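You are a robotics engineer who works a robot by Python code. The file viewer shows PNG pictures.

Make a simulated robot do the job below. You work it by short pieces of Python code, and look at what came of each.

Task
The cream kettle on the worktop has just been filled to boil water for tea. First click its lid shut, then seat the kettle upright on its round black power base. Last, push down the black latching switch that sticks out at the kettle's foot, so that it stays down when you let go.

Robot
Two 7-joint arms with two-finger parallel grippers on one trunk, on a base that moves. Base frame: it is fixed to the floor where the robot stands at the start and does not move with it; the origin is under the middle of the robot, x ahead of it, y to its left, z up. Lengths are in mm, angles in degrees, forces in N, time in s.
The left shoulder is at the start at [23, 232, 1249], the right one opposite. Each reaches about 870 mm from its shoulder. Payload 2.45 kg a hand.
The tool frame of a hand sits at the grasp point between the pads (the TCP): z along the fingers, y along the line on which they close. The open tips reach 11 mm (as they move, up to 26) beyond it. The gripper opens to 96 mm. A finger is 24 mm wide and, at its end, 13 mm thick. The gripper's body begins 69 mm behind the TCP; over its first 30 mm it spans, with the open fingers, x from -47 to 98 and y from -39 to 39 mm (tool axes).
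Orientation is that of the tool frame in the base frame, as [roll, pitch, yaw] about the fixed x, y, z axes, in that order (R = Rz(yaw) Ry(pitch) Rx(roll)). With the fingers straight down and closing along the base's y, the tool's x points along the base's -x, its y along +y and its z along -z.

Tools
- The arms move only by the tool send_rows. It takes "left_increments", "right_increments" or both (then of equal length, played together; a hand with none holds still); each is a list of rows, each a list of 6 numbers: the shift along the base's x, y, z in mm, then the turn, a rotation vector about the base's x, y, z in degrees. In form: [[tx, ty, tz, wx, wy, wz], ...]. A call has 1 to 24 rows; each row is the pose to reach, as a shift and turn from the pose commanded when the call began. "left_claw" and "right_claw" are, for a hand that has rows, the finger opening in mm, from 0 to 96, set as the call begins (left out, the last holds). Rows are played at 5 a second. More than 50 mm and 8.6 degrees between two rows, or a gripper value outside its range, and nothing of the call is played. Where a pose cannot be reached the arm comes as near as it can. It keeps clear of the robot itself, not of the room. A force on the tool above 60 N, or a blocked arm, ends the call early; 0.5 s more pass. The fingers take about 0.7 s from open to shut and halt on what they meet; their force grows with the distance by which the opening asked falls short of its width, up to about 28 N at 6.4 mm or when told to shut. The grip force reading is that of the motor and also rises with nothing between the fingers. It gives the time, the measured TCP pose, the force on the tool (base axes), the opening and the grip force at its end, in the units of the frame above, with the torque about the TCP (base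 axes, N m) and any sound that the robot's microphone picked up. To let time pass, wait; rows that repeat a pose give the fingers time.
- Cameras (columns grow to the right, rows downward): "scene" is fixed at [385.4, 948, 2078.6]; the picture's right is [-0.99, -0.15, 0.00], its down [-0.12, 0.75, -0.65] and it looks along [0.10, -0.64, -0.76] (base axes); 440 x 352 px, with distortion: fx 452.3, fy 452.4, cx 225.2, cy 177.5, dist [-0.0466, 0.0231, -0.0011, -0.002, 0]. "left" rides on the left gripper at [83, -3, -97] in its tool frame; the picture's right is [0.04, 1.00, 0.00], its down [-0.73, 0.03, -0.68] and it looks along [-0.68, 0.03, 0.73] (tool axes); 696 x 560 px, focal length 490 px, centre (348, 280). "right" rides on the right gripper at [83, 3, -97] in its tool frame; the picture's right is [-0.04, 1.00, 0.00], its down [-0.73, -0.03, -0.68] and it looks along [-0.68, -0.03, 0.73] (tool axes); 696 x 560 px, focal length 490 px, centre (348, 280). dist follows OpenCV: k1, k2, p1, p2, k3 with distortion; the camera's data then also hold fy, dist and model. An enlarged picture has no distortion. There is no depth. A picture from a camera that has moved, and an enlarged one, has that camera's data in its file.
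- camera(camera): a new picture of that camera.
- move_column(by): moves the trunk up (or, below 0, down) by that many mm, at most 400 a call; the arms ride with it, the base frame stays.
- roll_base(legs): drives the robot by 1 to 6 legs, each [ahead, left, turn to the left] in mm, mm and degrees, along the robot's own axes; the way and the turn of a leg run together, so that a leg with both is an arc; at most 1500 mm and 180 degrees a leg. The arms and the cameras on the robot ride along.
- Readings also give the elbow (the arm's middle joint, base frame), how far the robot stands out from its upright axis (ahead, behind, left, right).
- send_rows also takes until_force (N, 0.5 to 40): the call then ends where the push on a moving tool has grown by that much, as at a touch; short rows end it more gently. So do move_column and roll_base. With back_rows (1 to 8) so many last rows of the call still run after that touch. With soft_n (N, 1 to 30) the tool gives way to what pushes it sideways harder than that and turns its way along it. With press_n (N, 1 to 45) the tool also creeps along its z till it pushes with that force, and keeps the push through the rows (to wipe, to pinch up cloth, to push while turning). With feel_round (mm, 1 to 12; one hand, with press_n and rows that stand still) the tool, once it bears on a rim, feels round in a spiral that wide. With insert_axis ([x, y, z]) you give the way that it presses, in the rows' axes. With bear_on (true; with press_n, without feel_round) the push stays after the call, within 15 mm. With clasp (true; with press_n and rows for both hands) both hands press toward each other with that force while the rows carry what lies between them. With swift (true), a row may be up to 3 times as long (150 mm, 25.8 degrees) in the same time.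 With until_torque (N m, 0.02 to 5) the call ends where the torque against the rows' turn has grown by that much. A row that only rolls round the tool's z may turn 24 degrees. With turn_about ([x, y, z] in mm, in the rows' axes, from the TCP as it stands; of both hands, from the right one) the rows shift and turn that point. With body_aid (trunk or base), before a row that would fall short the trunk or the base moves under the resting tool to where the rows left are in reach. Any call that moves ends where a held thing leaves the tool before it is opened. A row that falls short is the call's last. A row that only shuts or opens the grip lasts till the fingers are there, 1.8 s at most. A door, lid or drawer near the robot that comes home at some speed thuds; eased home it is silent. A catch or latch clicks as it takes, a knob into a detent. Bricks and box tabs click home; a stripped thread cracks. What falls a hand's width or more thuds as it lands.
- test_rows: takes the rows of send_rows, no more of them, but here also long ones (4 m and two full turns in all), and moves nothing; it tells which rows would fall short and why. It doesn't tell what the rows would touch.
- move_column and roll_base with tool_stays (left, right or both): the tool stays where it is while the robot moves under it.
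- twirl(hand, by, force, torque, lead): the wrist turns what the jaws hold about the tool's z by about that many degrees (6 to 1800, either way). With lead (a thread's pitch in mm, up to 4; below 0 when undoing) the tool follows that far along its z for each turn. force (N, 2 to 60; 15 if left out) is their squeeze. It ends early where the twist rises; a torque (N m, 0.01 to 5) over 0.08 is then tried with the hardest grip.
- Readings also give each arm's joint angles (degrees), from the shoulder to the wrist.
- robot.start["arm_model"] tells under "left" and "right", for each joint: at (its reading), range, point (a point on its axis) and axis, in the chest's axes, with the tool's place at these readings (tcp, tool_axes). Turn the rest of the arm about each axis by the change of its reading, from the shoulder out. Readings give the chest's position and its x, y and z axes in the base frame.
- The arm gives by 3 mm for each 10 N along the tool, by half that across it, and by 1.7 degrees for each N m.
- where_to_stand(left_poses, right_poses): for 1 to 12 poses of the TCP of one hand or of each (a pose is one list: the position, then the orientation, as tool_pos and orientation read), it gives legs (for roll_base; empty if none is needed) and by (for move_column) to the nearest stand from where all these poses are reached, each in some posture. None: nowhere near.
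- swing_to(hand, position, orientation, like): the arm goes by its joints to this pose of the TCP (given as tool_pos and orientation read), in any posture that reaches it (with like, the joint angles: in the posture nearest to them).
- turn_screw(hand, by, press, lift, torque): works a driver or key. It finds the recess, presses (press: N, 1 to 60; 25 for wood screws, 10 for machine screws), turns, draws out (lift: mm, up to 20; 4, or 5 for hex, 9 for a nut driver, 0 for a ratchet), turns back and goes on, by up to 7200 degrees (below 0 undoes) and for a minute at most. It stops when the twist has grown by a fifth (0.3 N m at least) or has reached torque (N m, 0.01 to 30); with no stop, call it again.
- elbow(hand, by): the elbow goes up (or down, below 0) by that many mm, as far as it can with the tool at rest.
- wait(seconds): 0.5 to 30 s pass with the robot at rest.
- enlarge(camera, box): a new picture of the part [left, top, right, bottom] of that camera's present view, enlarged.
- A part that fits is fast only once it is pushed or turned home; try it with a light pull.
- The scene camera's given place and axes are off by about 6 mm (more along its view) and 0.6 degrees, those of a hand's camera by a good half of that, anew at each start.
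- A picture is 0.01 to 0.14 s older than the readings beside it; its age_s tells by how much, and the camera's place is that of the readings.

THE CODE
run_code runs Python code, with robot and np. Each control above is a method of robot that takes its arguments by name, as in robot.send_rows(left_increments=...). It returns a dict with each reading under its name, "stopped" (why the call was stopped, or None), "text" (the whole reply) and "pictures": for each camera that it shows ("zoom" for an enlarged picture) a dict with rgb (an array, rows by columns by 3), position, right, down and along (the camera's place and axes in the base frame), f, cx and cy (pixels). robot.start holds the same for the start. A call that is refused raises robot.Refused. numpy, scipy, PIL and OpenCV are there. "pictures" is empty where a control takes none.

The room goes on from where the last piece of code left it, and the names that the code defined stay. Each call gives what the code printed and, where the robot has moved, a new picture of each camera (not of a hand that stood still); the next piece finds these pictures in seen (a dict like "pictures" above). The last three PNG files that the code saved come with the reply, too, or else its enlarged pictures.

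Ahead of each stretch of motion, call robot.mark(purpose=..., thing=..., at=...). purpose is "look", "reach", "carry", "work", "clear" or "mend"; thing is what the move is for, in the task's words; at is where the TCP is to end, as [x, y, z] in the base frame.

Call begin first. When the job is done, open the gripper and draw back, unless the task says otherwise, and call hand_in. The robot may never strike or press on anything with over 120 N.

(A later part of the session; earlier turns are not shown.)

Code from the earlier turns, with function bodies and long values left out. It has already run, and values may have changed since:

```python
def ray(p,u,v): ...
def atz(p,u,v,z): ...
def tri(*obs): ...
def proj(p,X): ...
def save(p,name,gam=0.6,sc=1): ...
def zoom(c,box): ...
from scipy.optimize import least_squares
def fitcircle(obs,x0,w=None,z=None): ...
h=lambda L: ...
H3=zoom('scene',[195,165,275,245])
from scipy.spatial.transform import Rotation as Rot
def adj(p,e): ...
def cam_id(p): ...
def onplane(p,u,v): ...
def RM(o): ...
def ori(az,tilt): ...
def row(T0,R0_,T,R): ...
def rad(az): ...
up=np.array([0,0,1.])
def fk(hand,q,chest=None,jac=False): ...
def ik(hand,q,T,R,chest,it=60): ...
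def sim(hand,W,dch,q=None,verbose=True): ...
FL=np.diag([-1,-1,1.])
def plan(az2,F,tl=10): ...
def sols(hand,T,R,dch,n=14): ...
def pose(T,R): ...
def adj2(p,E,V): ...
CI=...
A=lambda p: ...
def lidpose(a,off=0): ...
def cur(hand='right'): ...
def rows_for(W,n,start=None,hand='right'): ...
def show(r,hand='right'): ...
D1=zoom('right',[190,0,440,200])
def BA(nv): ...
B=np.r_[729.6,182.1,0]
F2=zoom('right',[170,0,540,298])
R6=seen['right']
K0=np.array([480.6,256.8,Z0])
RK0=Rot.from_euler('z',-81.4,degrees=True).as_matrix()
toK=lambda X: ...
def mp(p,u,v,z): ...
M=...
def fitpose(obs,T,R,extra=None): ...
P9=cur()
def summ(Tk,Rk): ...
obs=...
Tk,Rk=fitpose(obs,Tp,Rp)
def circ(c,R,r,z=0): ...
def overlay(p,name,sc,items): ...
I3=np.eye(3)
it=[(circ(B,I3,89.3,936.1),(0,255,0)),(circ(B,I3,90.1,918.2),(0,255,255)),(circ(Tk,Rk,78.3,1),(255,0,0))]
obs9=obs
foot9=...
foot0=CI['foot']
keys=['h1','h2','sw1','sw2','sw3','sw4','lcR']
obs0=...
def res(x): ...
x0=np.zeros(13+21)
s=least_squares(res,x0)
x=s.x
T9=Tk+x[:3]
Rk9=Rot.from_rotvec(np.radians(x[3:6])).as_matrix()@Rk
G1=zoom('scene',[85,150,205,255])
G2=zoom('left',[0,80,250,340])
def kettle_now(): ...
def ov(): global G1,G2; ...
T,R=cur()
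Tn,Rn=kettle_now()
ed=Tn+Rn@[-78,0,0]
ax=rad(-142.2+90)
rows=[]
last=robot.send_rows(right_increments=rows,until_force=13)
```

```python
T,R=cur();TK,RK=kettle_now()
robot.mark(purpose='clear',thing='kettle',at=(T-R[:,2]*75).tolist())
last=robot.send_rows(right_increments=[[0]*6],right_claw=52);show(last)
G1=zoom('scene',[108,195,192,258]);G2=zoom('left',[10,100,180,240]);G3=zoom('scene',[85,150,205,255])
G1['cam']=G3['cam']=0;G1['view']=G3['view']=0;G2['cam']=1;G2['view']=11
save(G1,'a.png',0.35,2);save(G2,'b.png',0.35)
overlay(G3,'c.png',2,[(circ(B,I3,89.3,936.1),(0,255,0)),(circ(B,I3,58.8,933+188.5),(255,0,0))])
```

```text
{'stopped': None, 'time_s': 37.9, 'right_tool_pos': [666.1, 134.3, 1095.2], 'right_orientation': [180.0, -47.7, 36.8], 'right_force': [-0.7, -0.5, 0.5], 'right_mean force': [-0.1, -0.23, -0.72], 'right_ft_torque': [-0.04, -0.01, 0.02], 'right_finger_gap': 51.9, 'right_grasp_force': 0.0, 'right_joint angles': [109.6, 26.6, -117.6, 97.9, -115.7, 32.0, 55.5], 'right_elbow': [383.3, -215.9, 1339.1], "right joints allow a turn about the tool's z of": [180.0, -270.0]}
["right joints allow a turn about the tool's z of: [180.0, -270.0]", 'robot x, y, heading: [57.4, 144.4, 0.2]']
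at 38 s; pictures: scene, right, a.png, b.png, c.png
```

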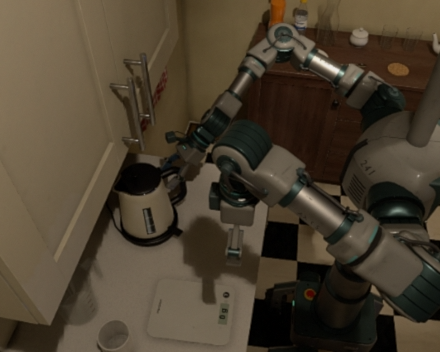

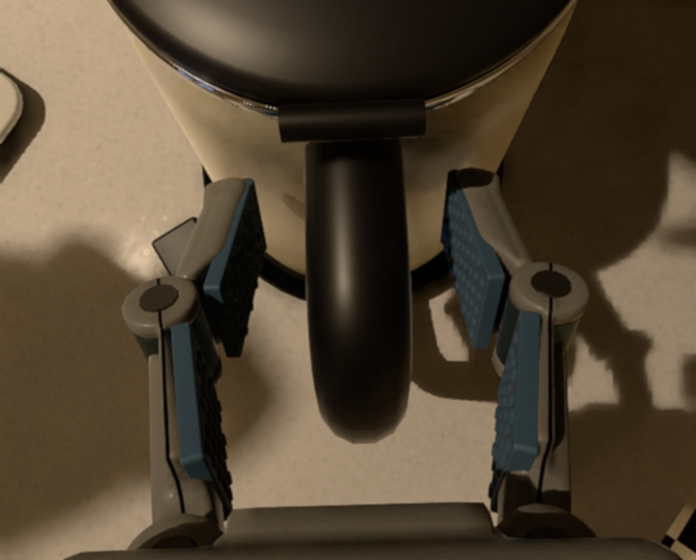

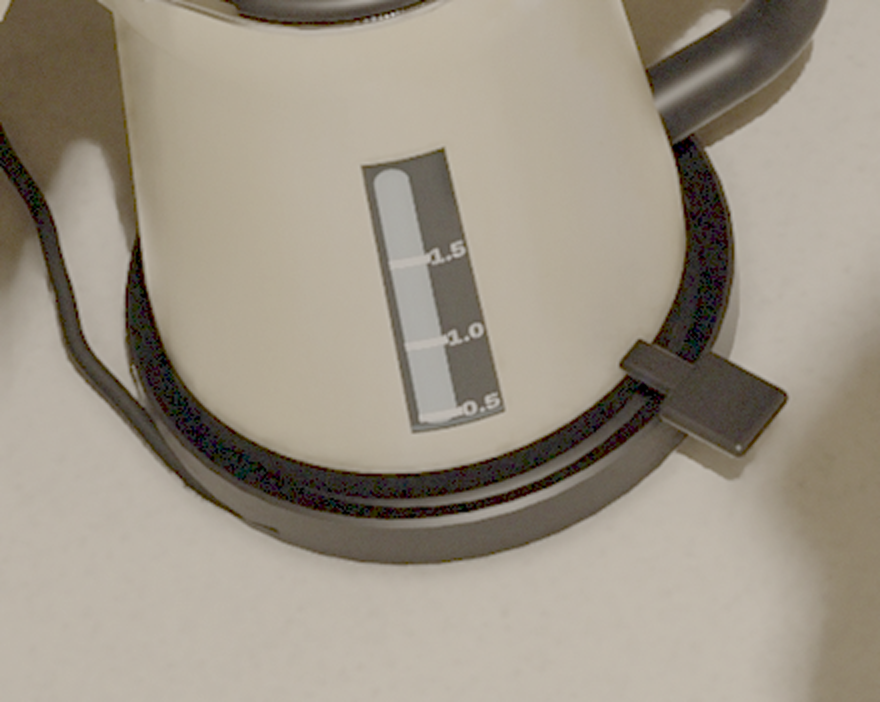

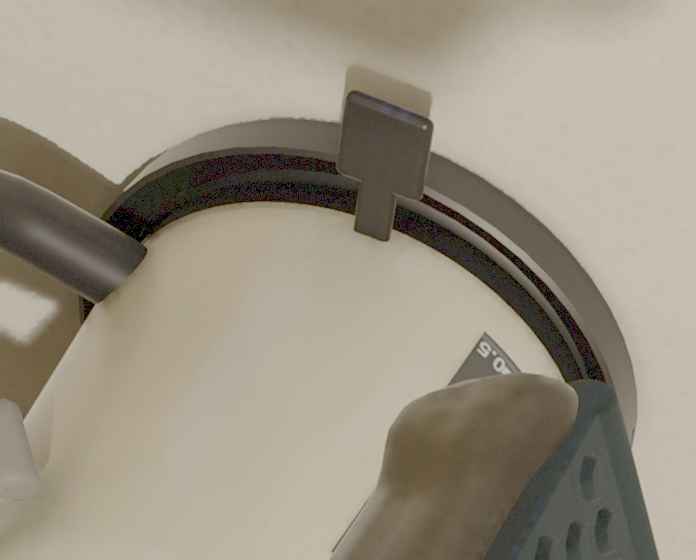

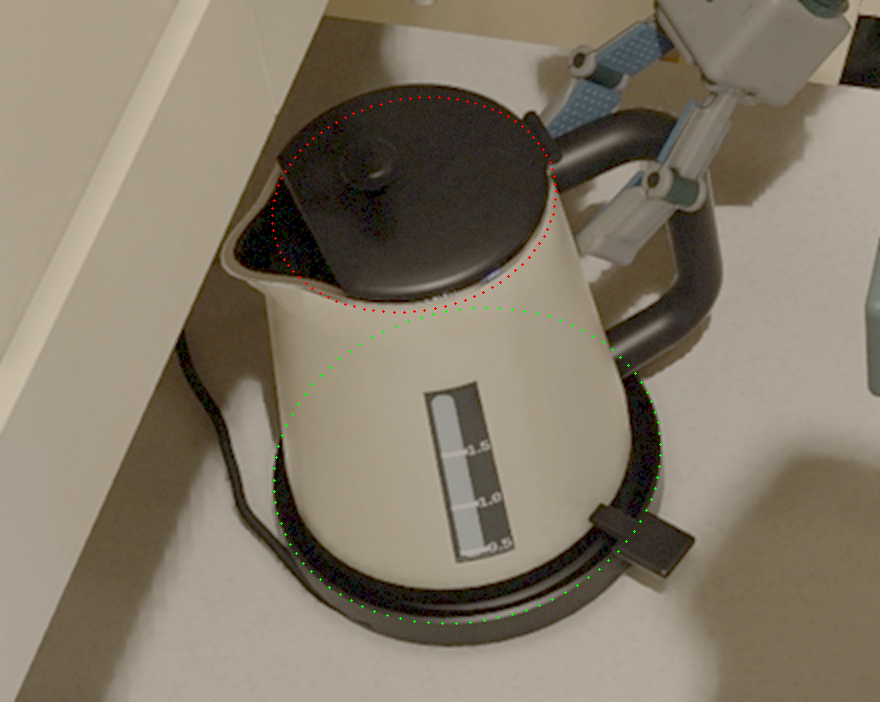

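```python
SW=np.array([tri((A(G1),a/2,b/2),(A(G2),c,d_))[0] for a,b,c,d_ in[(789,392,349,94),(741,453,432,124),(710,349,336,171),(661,412,420,200)]]);print(SW,SW.mean(0))
SC=SW.mean(0);saz=np.degrees(np.arctan2(*(SC-TK)[[1,0]]));print(saz,np.linalg.norm((SC-TK)[:2]))
T,R=cur()
Rs=ori(172,45)@FL
PRE=SC+rad(saz)*2+up*(4+22)-Rs@np.array([-8,0,21.])
W1=[(T-R[:,2]*85,R)]
W2=[(np.array([600,160,1135.]),ori(198,46)@FL),(np.array([603,215,1060.]),ori(178,45)@FL),(PRE,Rs)]
t=robot.test_rows(right_increments=[row(T,R,*w) for w in W1+W2+[(PRE-up*42,Rs)]]);print(PRE,t['text'])
if 'short' not in t['text']:
    last=robot.send_rows(right_increments=rows_for(W1,6));print(last['stopped'])
    robot.mark(purpose='reach',thing='black latching switch',at=PRE.tolist())
    last=robot.send_rows(right_increments=rows_for(W2,15),right_claw=0);show(last)
    G3=zoom('scene',[110,160,230,265]);save(G3,'a.png',0.5,2)
    G2=zoom('left',[0,30,200,200]);save(G2,'b.png',0.45)
```

```text
[[611.7 222.2 957. ]
 [621.1 243.8 955.8]
 [637.4 210.6 956.7]
 [646.6 233.4 955.9]] [629.2 227.5 956.4]
155.321859503685 108.40455185096357
[ 618.3  229.6 1002.9] every row is in reach
None
{'stopped': None, 'time_s': 42.8, 'right_tool_pos': [618.6, 230.3, 1002.5], 'right_orientation': [-179.8, -45.0, -8.0], 'right_force': [-0.5, 0.2, 1.4], 'right_ft_torque': [-0.01, 0.0, 0.0], 'right_finger_gap': 0.0, 'right_grasp_force': 22.9, 'right_joint angles': [100.8, -4.8, -118.1, 85.8, -124.4, 72.5, 112.2], 'right_elbow': [416.7, -33.5, 1289.3], "right joints allow a turn about the tool's z of": [90.0, -290.0]}
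["right joints allow a turn about the tool's z of: [90.0, -290.0]", 'robot x, y, heading: [57.4, 144.4, 0.2]']
at 43 s; pictures: scene, right, a.png, b.png
```

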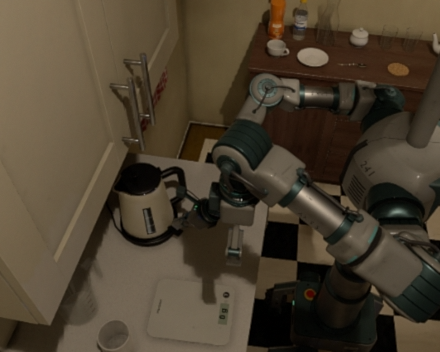

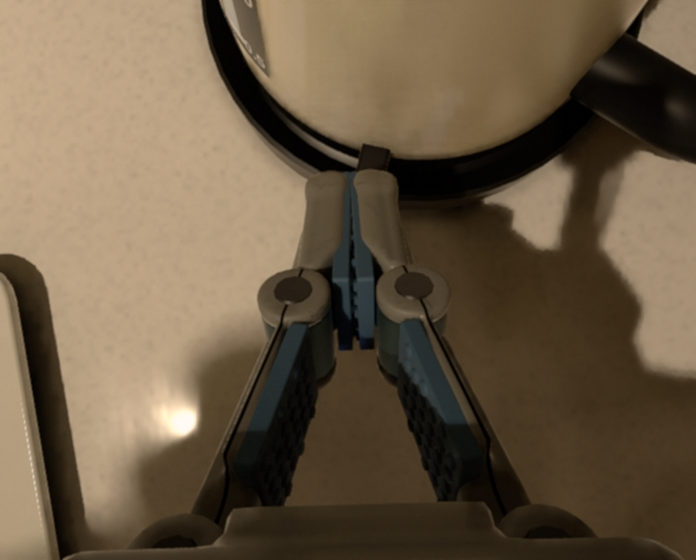

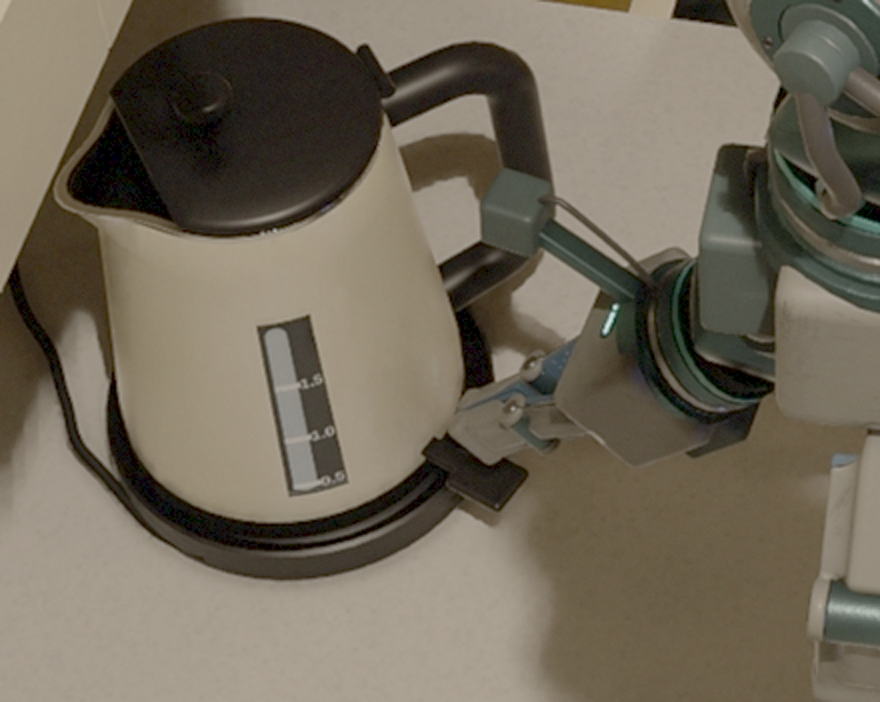

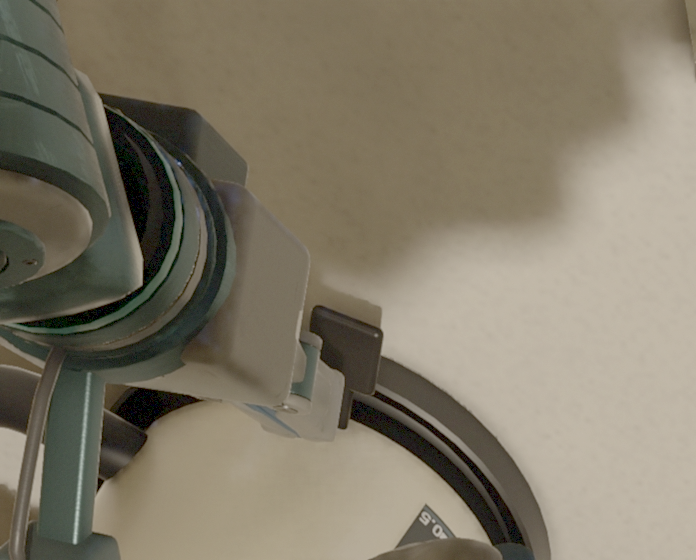

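```python
T,R=cur()
robot.mark(purpose='work',thing='black latching switch',at=(T-up*34).tolist())
rows=[[0,-0.5,-z,0,0,0] for z in [4,9,14,18]+list(np.arange(20,43,1.6))]
last=robot.send_rows(right_increments=rows,until_force=9);show(last)
G3=zoom('scene',[130,195,210,259]);save(G3,'a.png',0.5,2)
G2=zoom('left',[20,70,180,200]);save(G2,'b.png',0.45)
```

```text
{'stopped': "stopped in row 19 (right hand): the force on the tool changed by as much as was asked; the commanded pose now lies on the row's line, as far along as the tool got", 'time_s': 47.4, 'right_tool_pos': [619.3, 228.8, 966.6], 'right_orientation': [-179.6, -45.4, -8.1], 'right_force': [0.4, 0.7, 1.6], 'right_ft_torque': [-0.01, -0.02, -0.03], 'right_finger_gap': 0.0, 'right_grasp_force': 23.1, 'right_joint angles': [96.6, -5.8, -120.3, 83.5, -128.3, 71.3, 114.2], 'right_elbow': [412.1, -29.7, 1265.6], "right joints allow a turn about the tool's z of": [90.0, -300.0]}
["right joints allow a turn about the tool's z of: [90.0, -300.0]", 'robot x, y, heading: [57.3, 144.4, 0.2]', 'heard: click', "stopped in row 19 (right hand): the force on the tool changed by as much as was asked; the commanded pose now lies on the row's line, as far along as the tool got"]
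at 47 s; pictures: scene, right, a.png, b.png
```

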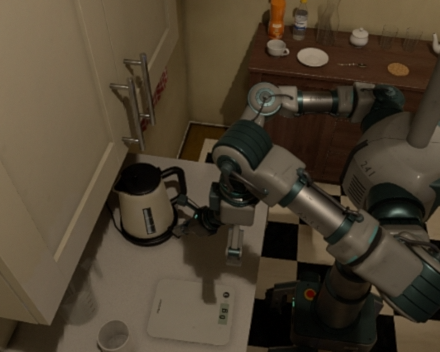

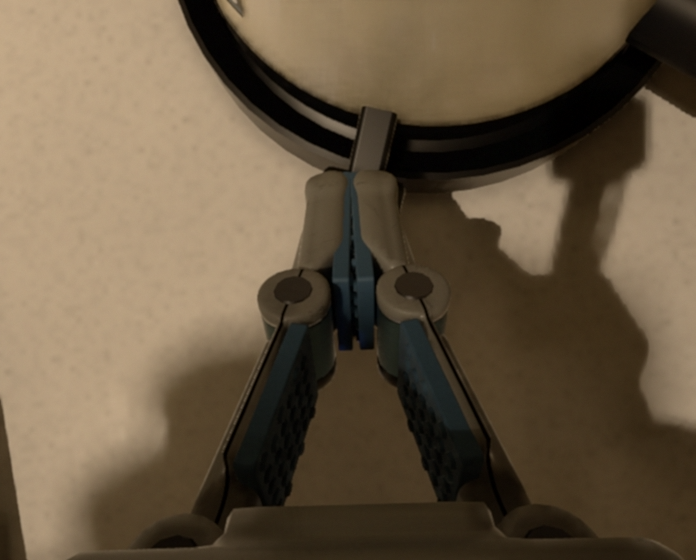

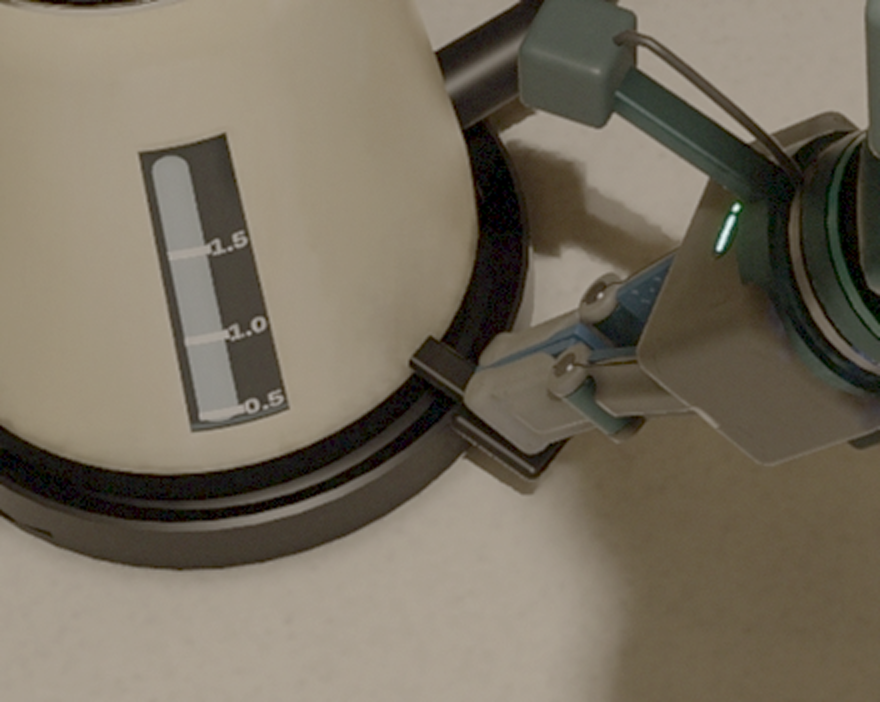

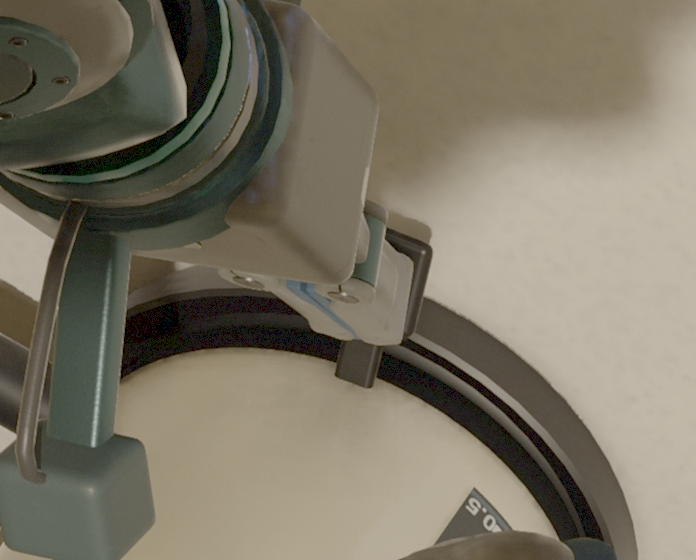

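```python
T,R=cur()
END=T+rad(172)*100+up*120
rows=rows_for([(T+rad(172)*15+up*30,R),(END,R)],9)
t=robot.test_rows(right_increments=rows);print(t['text'])
robot.mark(purpose='clear',thing='black latching switch',at=END.tolist())
last=robot.send_rows(right_increments=rows,right_claw=96);show(last)
w=robot.wait(seconds=1.5);print([l for l in w['text'].split('\n') if 'heard' in l])
G1=zoom('scene',[108,195,192,258]);G2=zoom('left',[10,100,180,240]);G3=zoom('scene',[70,140,290,352])
save(G1,'a.png',0.4,2);save(G2,'b.png',0.4);save(G3,'c.png',0.5,2)
```

```text
every row is in reach
{'stopped': None, 'time_s': 49.6, 'right_tool_pos': [519.9, 243.7, 1087.9], 'right_orientation': [-179.8, -45.2, -7.7], 'right_force': [0.3, 1.3, -0.6], 'right_ft_torque': [0.02, -0.05, 0.02], 'right_finger_gap': 96.1, 'right_grasp_force': 0.1, 'right_joint angles': [110.0, -4.0, -108.5, 103.8, -117.3, 86.4, 119.7], 'right_elbow': [400.1, -35.5, 1349.0], "right joints allow a turn about the tool's z of": [80.0, -300.0]}
["right joints allow a turn about the tool's z of: [80.0, -300.0]", 'robot x, y, heading: [57.4, 144.4, 0.2]']
[]
at 51 s; pictures: scene, right, a.png, b.png, c.png
```

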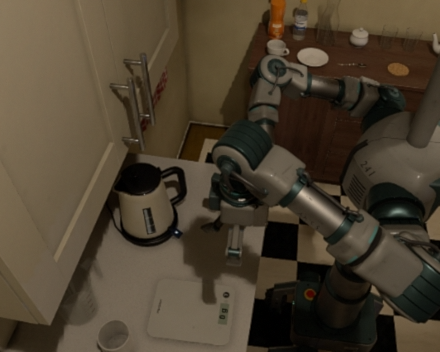

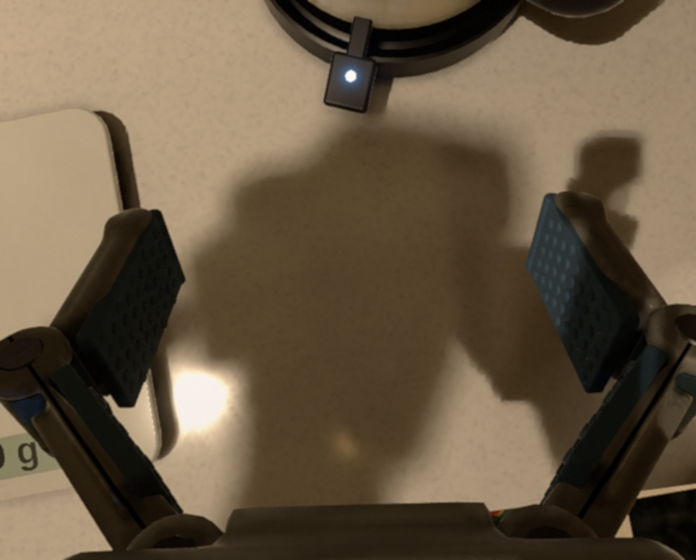

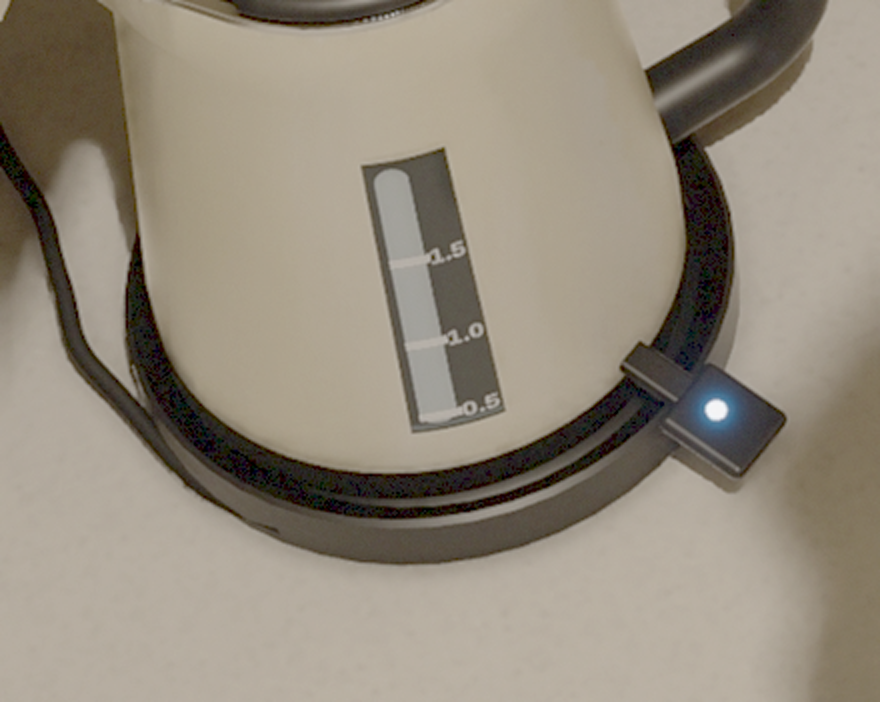

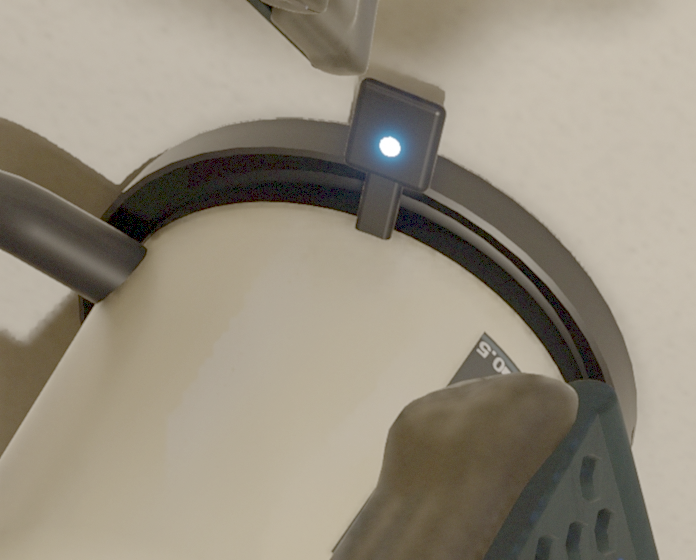

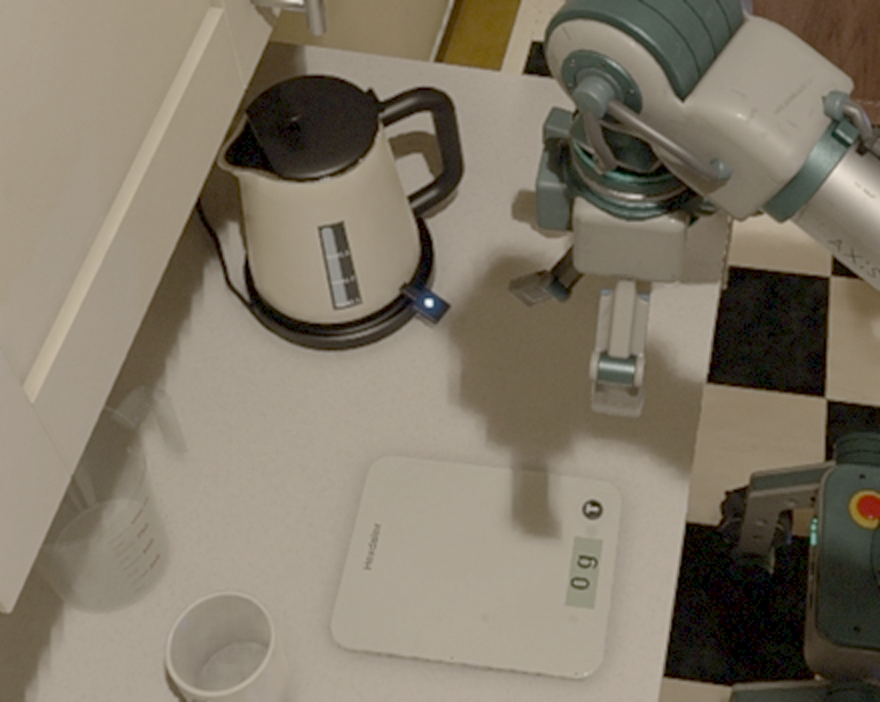

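Request:
hand_in()

```text
Handed in.
```

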